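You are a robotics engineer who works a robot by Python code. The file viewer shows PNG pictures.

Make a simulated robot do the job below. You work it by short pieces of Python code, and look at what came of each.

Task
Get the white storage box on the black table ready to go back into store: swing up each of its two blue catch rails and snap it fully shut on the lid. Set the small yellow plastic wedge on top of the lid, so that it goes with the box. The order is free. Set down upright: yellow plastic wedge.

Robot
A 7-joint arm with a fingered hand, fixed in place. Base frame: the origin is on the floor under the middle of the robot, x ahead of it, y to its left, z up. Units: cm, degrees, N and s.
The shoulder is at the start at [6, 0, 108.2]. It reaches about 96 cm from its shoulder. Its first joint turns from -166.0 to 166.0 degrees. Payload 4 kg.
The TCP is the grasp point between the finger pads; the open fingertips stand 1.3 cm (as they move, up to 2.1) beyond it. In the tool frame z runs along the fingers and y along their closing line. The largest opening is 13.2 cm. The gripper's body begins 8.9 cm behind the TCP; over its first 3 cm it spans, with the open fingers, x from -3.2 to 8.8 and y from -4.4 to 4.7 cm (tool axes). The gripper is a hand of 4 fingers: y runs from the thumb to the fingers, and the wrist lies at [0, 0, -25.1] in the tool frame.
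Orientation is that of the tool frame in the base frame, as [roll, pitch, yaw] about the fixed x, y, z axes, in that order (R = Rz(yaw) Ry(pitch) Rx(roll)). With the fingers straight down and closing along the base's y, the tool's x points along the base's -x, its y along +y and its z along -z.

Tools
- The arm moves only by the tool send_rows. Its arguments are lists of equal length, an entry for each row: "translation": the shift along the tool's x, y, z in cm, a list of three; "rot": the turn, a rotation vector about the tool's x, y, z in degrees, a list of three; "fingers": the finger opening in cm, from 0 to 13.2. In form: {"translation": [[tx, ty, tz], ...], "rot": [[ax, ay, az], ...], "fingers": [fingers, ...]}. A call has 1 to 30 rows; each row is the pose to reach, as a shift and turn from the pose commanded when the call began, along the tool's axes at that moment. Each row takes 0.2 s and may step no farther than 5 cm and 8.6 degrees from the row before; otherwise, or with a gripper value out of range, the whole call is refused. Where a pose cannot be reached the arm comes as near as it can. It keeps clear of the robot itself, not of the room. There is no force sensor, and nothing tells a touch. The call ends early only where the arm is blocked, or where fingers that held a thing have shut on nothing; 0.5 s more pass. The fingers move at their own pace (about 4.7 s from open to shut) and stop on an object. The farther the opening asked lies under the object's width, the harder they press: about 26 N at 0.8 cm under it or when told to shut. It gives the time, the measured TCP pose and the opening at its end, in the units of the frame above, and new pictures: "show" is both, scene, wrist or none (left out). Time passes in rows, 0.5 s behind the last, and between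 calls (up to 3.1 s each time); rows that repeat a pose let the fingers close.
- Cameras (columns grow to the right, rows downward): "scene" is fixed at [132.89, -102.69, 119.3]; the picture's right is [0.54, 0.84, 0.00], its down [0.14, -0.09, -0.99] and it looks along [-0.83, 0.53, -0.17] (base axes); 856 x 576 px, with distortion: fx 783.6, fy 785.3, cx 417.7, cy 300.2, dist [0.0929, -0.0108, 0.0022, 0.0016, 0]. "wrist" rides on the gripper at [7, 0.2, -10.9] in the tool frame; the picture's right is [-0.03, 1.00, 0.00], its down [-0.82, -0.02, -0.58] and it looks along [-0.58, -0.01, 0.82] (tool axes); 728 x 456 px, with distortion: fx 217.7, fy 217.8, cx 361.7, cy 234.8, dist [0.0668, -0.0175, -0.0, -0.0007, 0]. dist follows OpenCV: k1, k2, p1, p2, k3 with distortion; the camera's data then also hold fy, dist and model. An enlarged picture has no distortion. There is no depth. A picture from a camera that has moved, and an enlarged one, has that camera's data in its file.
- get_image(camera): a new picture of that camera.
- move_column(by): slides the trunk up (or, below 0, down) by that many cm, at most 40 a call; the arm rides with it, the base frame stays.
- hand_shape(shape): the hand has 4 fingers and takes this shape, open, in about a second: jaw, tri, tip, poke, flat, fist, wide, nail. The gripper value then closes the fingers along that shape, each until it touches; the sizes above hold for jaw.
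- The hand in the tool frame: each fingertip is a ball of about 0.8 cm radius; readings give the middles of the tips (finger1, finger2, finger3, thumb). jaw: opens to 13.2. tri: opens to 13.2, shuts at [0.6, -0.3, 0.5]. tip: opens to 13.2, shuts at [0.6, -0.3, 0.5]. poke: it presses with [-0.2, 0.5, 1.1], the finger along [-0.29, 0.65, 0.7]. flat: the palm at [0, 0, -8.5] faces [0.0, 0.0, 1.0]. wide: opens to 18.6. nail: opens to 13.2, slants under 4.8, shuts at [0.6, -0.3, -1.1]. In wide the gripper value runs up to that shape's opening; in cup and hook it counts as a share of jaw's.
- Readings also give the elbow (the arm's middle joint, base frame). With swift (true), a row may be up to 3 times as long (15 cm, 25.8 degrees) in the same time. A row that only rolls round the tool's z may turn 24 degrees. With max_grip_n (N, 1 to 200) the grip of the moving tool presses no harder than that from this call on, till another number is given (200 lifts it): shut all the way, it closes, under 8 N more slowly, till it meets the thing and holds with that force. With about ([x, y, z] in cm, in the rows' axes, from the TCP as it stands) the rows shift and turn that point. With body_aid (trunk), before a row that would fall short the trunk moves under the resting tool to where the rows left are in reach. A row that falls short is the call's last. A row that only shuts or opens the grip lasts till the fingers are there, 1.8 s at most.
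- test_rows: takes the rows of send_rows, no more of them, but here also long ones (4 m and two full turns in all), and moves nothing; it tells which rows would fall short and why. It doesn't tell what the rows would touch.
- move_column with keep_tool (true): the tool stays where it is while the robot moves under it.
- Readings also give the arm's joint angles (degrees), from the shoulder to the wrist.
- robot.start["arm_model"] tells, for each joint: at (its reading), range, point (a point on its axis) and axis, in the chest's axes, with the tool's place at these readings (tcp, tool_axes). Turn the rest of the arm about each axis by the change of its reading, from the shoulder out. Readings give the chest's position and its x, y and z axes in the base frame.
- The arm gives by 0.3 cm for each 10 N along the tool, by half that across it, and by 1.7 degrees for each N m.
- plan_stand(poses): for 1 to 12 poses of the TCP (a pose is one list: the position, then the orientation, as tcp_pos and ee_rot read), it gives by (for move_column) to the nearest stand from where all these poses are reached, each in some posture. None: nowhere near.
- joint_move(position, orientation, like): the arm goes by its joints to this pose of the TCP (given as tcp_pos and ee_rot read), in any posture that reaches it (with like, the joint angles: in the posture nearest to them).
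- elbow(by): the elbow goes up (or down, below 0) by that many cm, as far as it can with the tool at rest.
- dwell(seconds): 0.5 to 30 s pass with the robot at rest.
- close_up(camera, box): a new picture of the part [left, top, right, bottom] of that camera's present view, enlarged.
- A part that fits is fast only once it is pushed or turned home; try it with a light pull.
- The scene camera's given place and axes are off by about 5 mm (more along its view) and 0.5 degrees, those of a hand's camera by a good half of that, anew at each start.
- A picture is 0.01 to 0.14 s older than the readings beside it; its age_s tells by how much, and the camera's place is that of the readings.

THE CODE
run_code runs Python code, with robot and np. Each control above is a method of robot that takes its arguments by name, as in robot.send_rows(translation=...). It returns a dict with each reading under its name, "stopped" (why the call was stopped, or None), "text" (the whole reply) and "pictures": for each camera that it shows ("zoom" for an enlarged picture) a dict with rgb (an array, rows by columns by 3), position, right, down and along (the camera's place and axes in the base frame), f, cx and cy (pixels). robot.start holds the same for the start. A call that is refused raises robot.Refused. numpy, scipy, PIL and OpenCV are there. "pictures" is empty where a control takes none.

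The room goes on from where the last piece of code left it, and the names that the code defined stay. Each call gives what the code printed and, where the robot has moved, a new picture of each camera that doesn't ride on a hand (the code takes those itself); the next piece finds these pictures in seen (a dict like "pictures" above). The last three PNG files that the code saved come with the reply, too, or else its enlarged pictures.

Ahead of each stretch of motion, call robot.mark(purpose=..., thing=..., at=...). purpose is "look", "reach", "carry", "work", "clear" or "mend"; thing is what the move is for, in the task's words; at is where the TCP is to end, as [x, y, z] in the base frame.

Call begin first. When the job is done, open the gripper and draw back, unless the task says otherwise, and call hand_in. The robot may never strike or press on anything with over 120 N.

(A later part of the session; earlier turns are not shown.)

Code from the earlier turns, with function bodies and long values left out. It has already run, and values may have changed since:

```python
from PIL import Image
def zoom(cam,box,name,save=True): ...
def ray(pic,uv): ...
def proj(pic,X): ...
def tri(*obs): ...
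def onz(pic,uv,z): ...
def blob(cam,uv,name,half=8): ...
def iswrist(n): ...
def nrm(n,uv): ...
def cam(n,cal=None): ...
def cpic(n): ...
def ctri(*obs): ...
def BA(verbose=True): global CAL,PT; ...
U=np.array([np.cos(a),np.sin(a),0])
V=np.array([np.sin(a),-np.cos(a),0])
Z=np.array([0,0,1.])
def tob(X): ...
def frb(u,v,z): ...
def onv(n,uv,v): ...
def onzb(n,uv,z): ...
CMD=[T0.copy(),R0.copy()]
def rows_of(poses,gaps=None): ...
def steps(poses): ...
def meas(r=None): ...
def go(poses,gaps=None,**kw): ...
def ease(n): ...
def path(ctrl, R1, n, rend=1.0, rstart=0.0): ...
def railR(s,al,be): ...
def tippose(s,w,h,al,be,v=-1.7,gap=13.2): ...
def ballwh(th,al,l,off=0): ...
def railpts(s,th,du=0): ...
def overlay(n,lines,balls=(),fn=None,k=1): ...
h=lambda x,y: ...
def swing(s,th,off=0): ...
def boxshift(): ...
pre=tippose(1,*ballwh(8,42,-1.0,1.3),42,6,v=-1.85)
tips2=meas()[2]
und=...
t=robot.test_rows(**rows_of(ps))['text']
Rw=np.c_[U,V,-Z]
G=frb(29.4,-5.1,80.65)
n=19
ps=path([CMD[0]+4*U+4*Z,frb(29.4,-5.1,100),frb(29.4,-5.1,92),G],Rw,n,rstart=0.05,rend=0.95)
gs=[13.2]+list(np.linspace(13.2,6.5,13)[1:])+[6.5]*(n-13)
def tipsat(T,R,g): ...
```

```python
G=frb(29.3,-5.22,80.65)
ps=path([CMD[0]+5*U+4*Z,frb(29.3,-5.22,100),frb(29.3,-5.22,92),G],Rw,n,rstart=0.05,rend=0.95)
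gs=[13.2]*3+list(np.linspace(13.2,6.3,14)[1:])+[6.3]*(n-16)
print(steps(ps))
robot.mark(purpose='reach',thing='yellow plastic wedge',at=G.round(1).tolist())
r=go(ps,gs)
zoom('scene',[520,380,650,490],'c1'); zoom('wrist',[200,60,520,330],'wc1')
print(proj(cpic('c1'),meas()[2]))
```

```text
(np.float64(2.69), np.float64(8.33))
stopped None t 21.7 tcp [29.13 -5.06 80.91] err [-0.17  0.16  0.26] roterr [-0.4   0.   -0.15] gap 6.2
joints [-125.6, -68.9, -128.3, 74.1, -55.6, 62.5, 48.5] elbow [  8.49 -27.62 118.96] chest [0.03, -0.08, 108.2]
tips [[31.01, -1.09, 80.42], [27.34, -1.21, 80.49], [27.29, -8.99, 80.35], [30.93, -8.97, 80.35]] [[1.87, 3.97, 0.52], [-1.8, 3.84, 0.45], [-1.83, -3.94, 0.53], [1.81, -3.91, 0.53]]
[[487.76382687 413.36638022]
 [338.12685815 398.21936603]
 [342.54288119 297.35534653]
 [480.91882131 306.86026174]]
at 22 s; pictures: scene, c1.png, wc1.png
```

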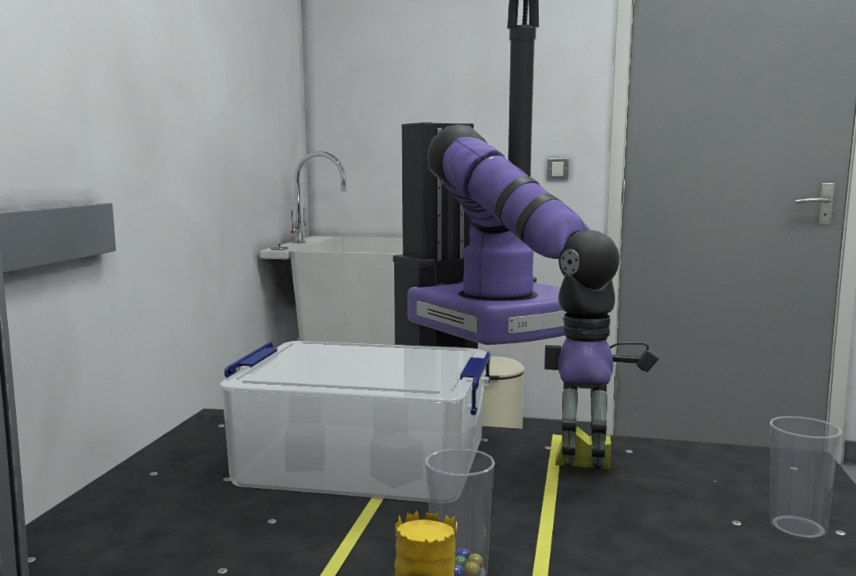

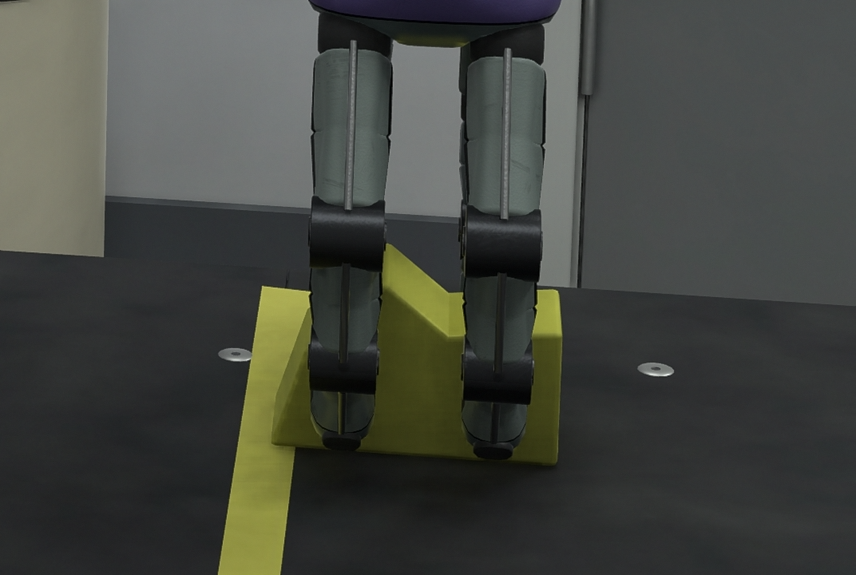

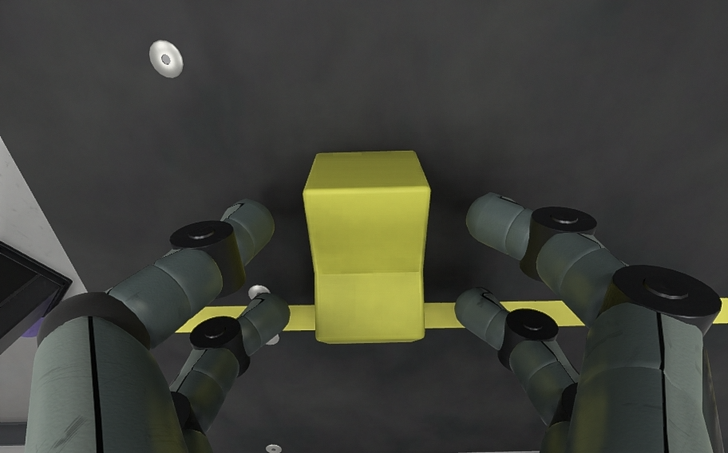

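```python
robot.mark(purpose='reach',thing='yellow plastic wedge',at=G.round(1).tolist())
r=go([tuple(CMD)],[2.3],max_grip_n=14)
zoom('scene',[520,380,650,490],'c2'); zoom('wrist',[200,60,520,330],'wc2'); TG=meas()[0]
```

```text
stopped None t 23.0 tcp [29.09 -5.06 80.81] err [-0.21  0.16  0.16] roterr [-0.3   0.   -0.15] gap 3.19
joints [-125.4, -68.9, -128.4, 74.3, -55.7, 62.5, 48.6] elbow [  8.36 -27.59 119.22] chest [-0.04, -0.09, 108.08]
tips [[30.85, -2.78, 80.37], [27.36, -2.87, 80.49], [27.22, -7.28, 80.31], [30.92, -7.27, 80.35]] [[1.75, 2.29, 0.45], [-1.74, 2.19, 0.33], [-1.87, -2.22, 0.49], [1.83, -2.2, 0.45]]
at 23 s; pictures: scene, c2.png, wc2.png
```

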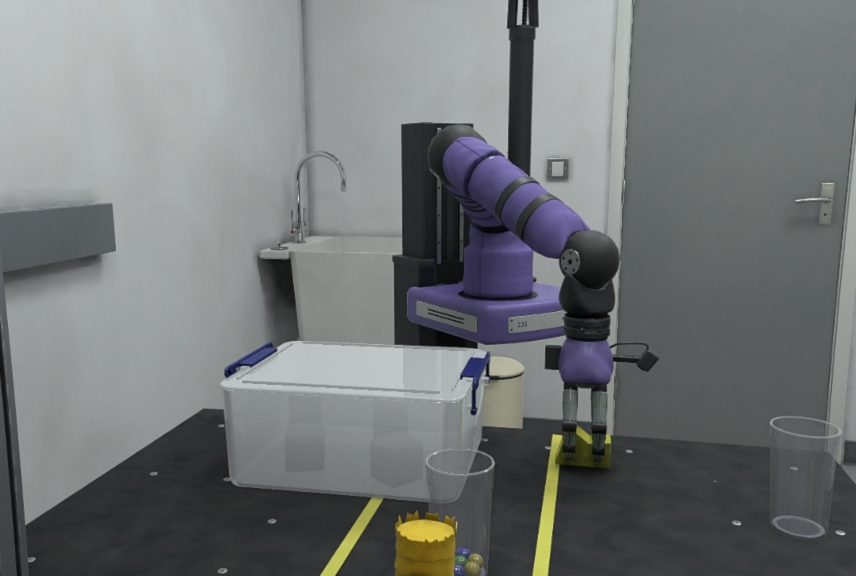

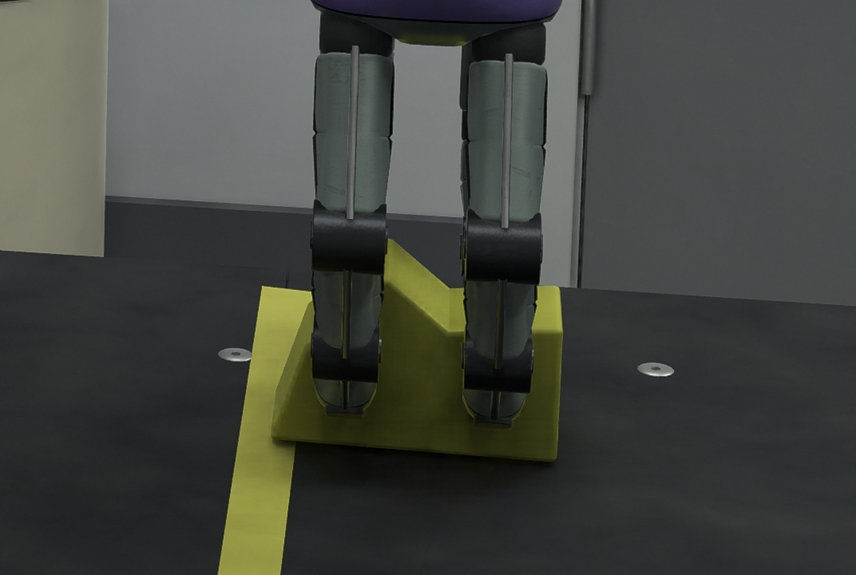

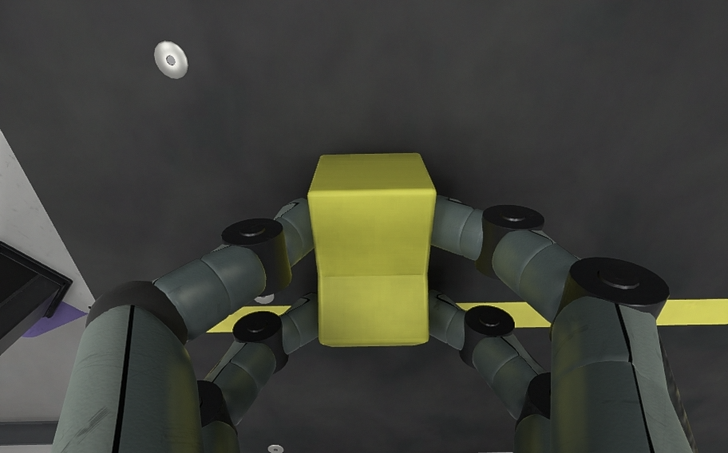

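```python
D=frb(0,-0.3,93.85)
ps=path([frb(29.3,-5.2,100),frb(27,-4.5,104),frb(0,-0.3,101),frb(0,-0.3,100),D],Rw,20)
print(steps(ps)); B=np.array([tob(p_) for p_,_ in ps]); print(B.round(1).tolist())
over=(B[:,0]<22)&(B[:,0]>9); clear=B[over,2].min()-2.7-92.5; print('clearance',clear)
t=robot.test_rows(**rows_of(ps))['text']; print(t)
if t.startswith('every') and clear>1.5:
    robot.mark(purpose='carry',thing='yellow plastic wedge',at=D.round(1).tolist())
    r=go(ps)
    zoom('scene',[305,305,425,395],'d1'); zoom('wrist',[200,60,520,330],'wd1')
```

```text
(np.float64(3.72), np.float64(0.0))
[[29.3, -5.2, 80.9], [29.3, -5.2, 81.8], [29.3, -5.2, 83.2], [29.2, -5.2, 85.2], [29.0, -5.2, 87.6], [28.6, -5.1, 90.4], [27.7, -4.9, 93.4], [25.8, -4.6, 96.4], [23.0, -4.0, 98.6], [19.6, -3.5, 99.9], [16.0, -2.9, 100.6], [12.4, -2.3, 100.8], [9.0, -1.7, 100.6], [5.9, -1.2, 100.1], [3.2, -0.8, 99.3], [1.2, -0.5, 98.1], [0.2, -0.3, 96.4], [0.0, -0.3, 95.0], [0.0, -0.3, 94.1], [0.0, -0.3, 93.8]]
clearance 4.730000000000004
every row is in reach
fingertips at the last pose, as now bent (base frame): [[45.2, -52.6, 93.6], [42.6, -55.1, 93.6], [39.5, -52.0, 93.6], [42.0, -49.4, 93.5]]
stopped None t 28.1 tcp [ 7.000e-02 -2.200e-01  9.406e+01] err [0.07 0.08 0.21] roterr [ 0.1  -0.1  -0.15] gap 3.18
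joints [-101.3, -63.9, -121.9, 58.7, -50.8, 79.9, 13.7] elbow [ -4.94 -33.17 122.81] chest [0.06, -0.03, 108.16]
tips [[1.91, 1.99, 93.64], [-1.66, 1.98, 93.73], [-1.8, -2.43, 93.58], [1.9, -2.42, 93.61]] [[1.83, 2.21, 0.41], [-1.74, 2.19, 0.33], [-1.87, -2.22, 0.49], [1.83, -2.2, 0.45]]
at 28 s; pictures: scene, d1.png, wd1.png
```

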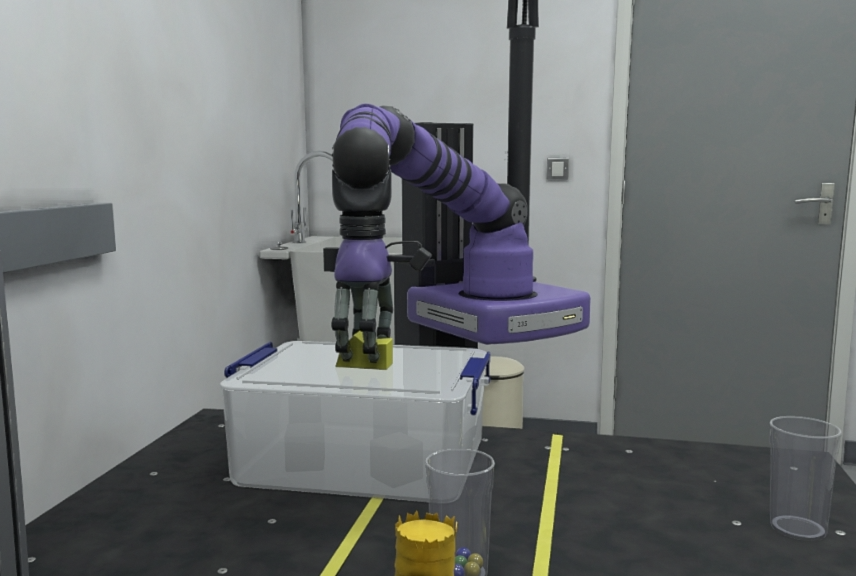

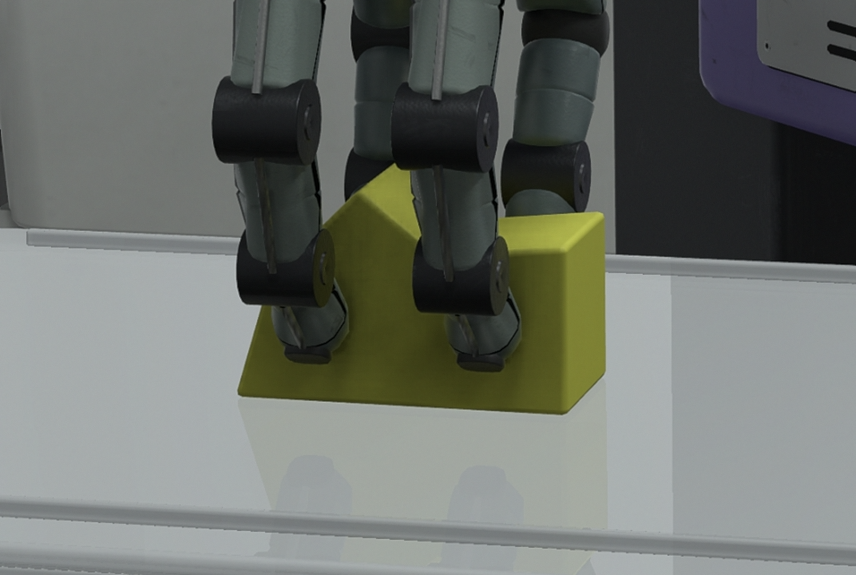

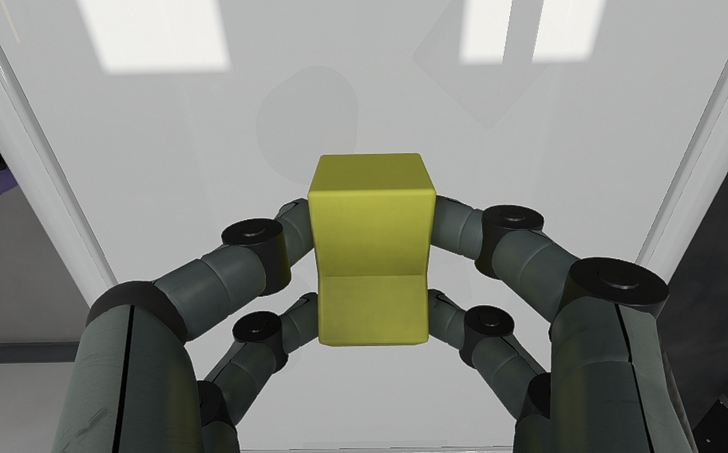

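```python
E=frb(0,-12,110)
ps=[tuple(CMD)]+path([frb(0,-0.3,103),frb(0,-2,108),E],Rw,11)
gs=[6.3]+list(np.linspace(6.3,11,12)[1:])
print(steps(ps)); t=robot.test_rows(**rows_of(ps,gs))['text']; print(t)
if t.startswith('every'):
    robot.mark(purpose='clear',thing='yellow plastic wedge',at=E.round(1).tolist())
    r=go(ps,gs)
    zoom('scene',[205,310,505,430],'e1'); zoom('scene',[215,355,260,385],'e2'); zoom('scene',[450,350,510,420],'e3')
```

```text
(np.float64(3.18), np.float64(0.0))
every row is in reach
fingertips at the last pose, as now bent (base frame): [[36.8, -44.3, 109.7], [34.3, -46.8, 109.7], [31.2, -43.7, 109.7], [33.7, -41.2, 109.6]]
stopped None t 32.0 tcp [ 4.0000e-02 -1.2120e+01  1.1019e+02] err [ 0.04 -0.12  0.19] roterr [ 0.1  -0.   -0.05] gap 10.67
joints [-82.8, -41.0, -110.4, 79.4, -38.2, 85.2, 15.2] elbow [ -6.59 -44.61 135.08] chest [-0.02, -0.04, 108.17]
tips [[1.81, -5.91, 109.65], [-1.83, -5.97, 109.75], [-1.73, -18.27, 109.66], [1.83, -18.34, 109.69]] [[1.76, 6.21, 0.53], [-1.88, 6.15, 0.43], [-1.77, -6.15, 0.54], [1.79, -6.22, 0.51]]
at 32 s; pictures: scene, e1.png, e2.png, e3.png
```

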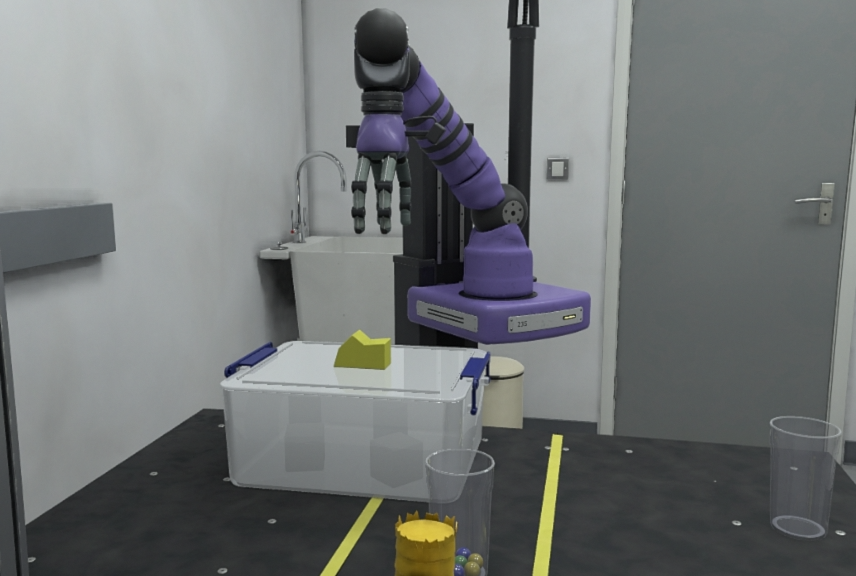

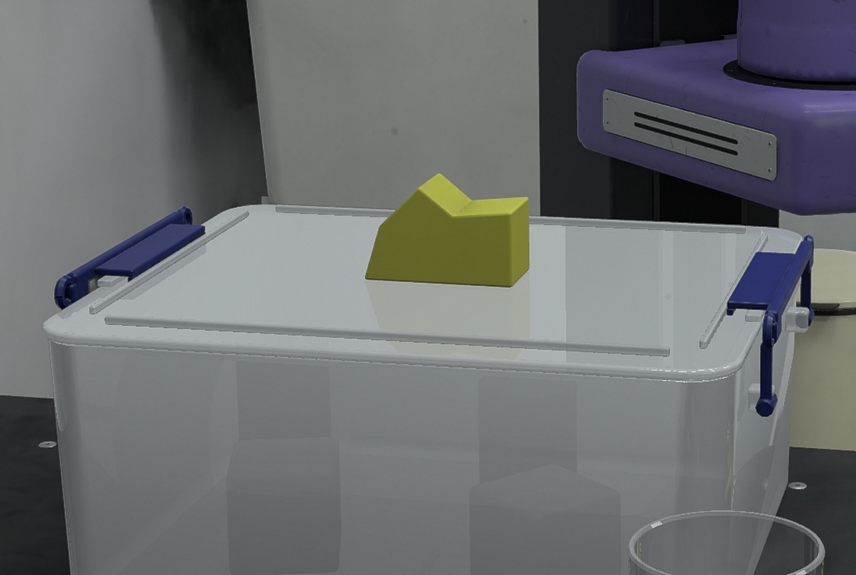

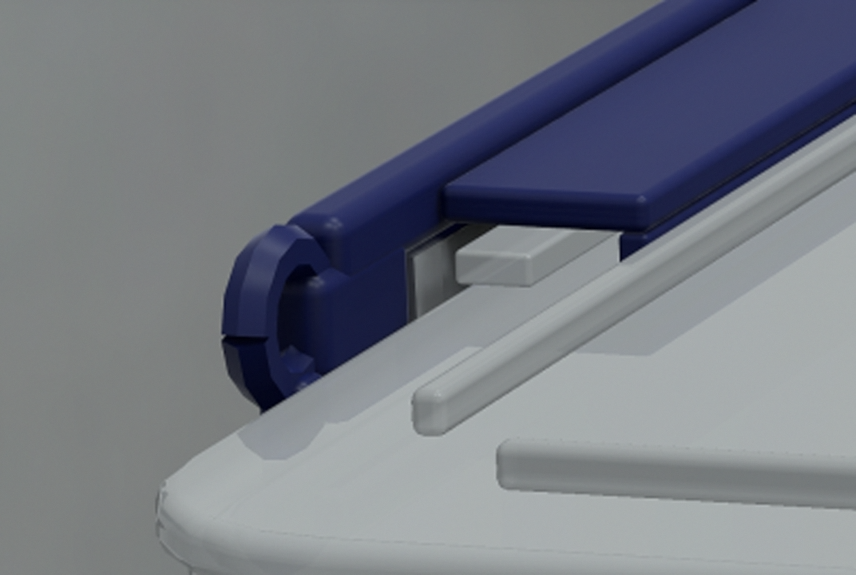

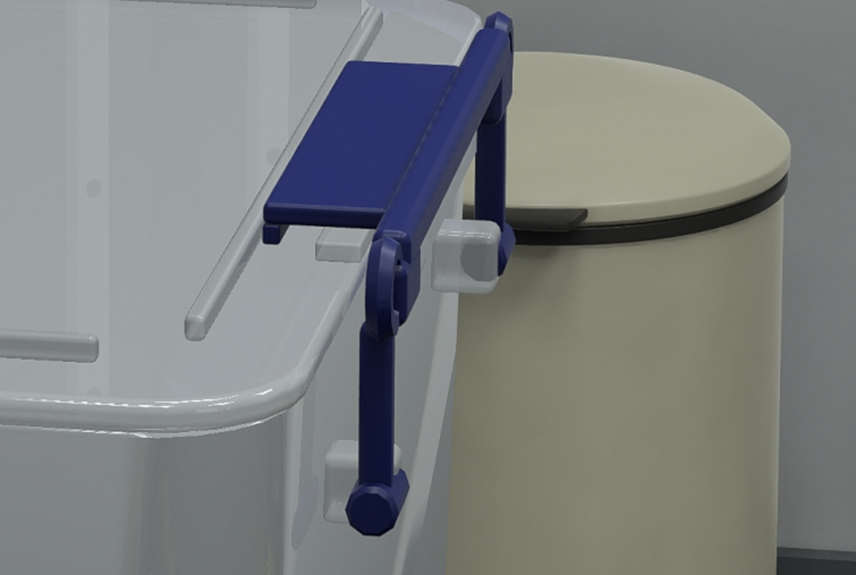

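Request:
hand_in()

```text
Handed in.
```

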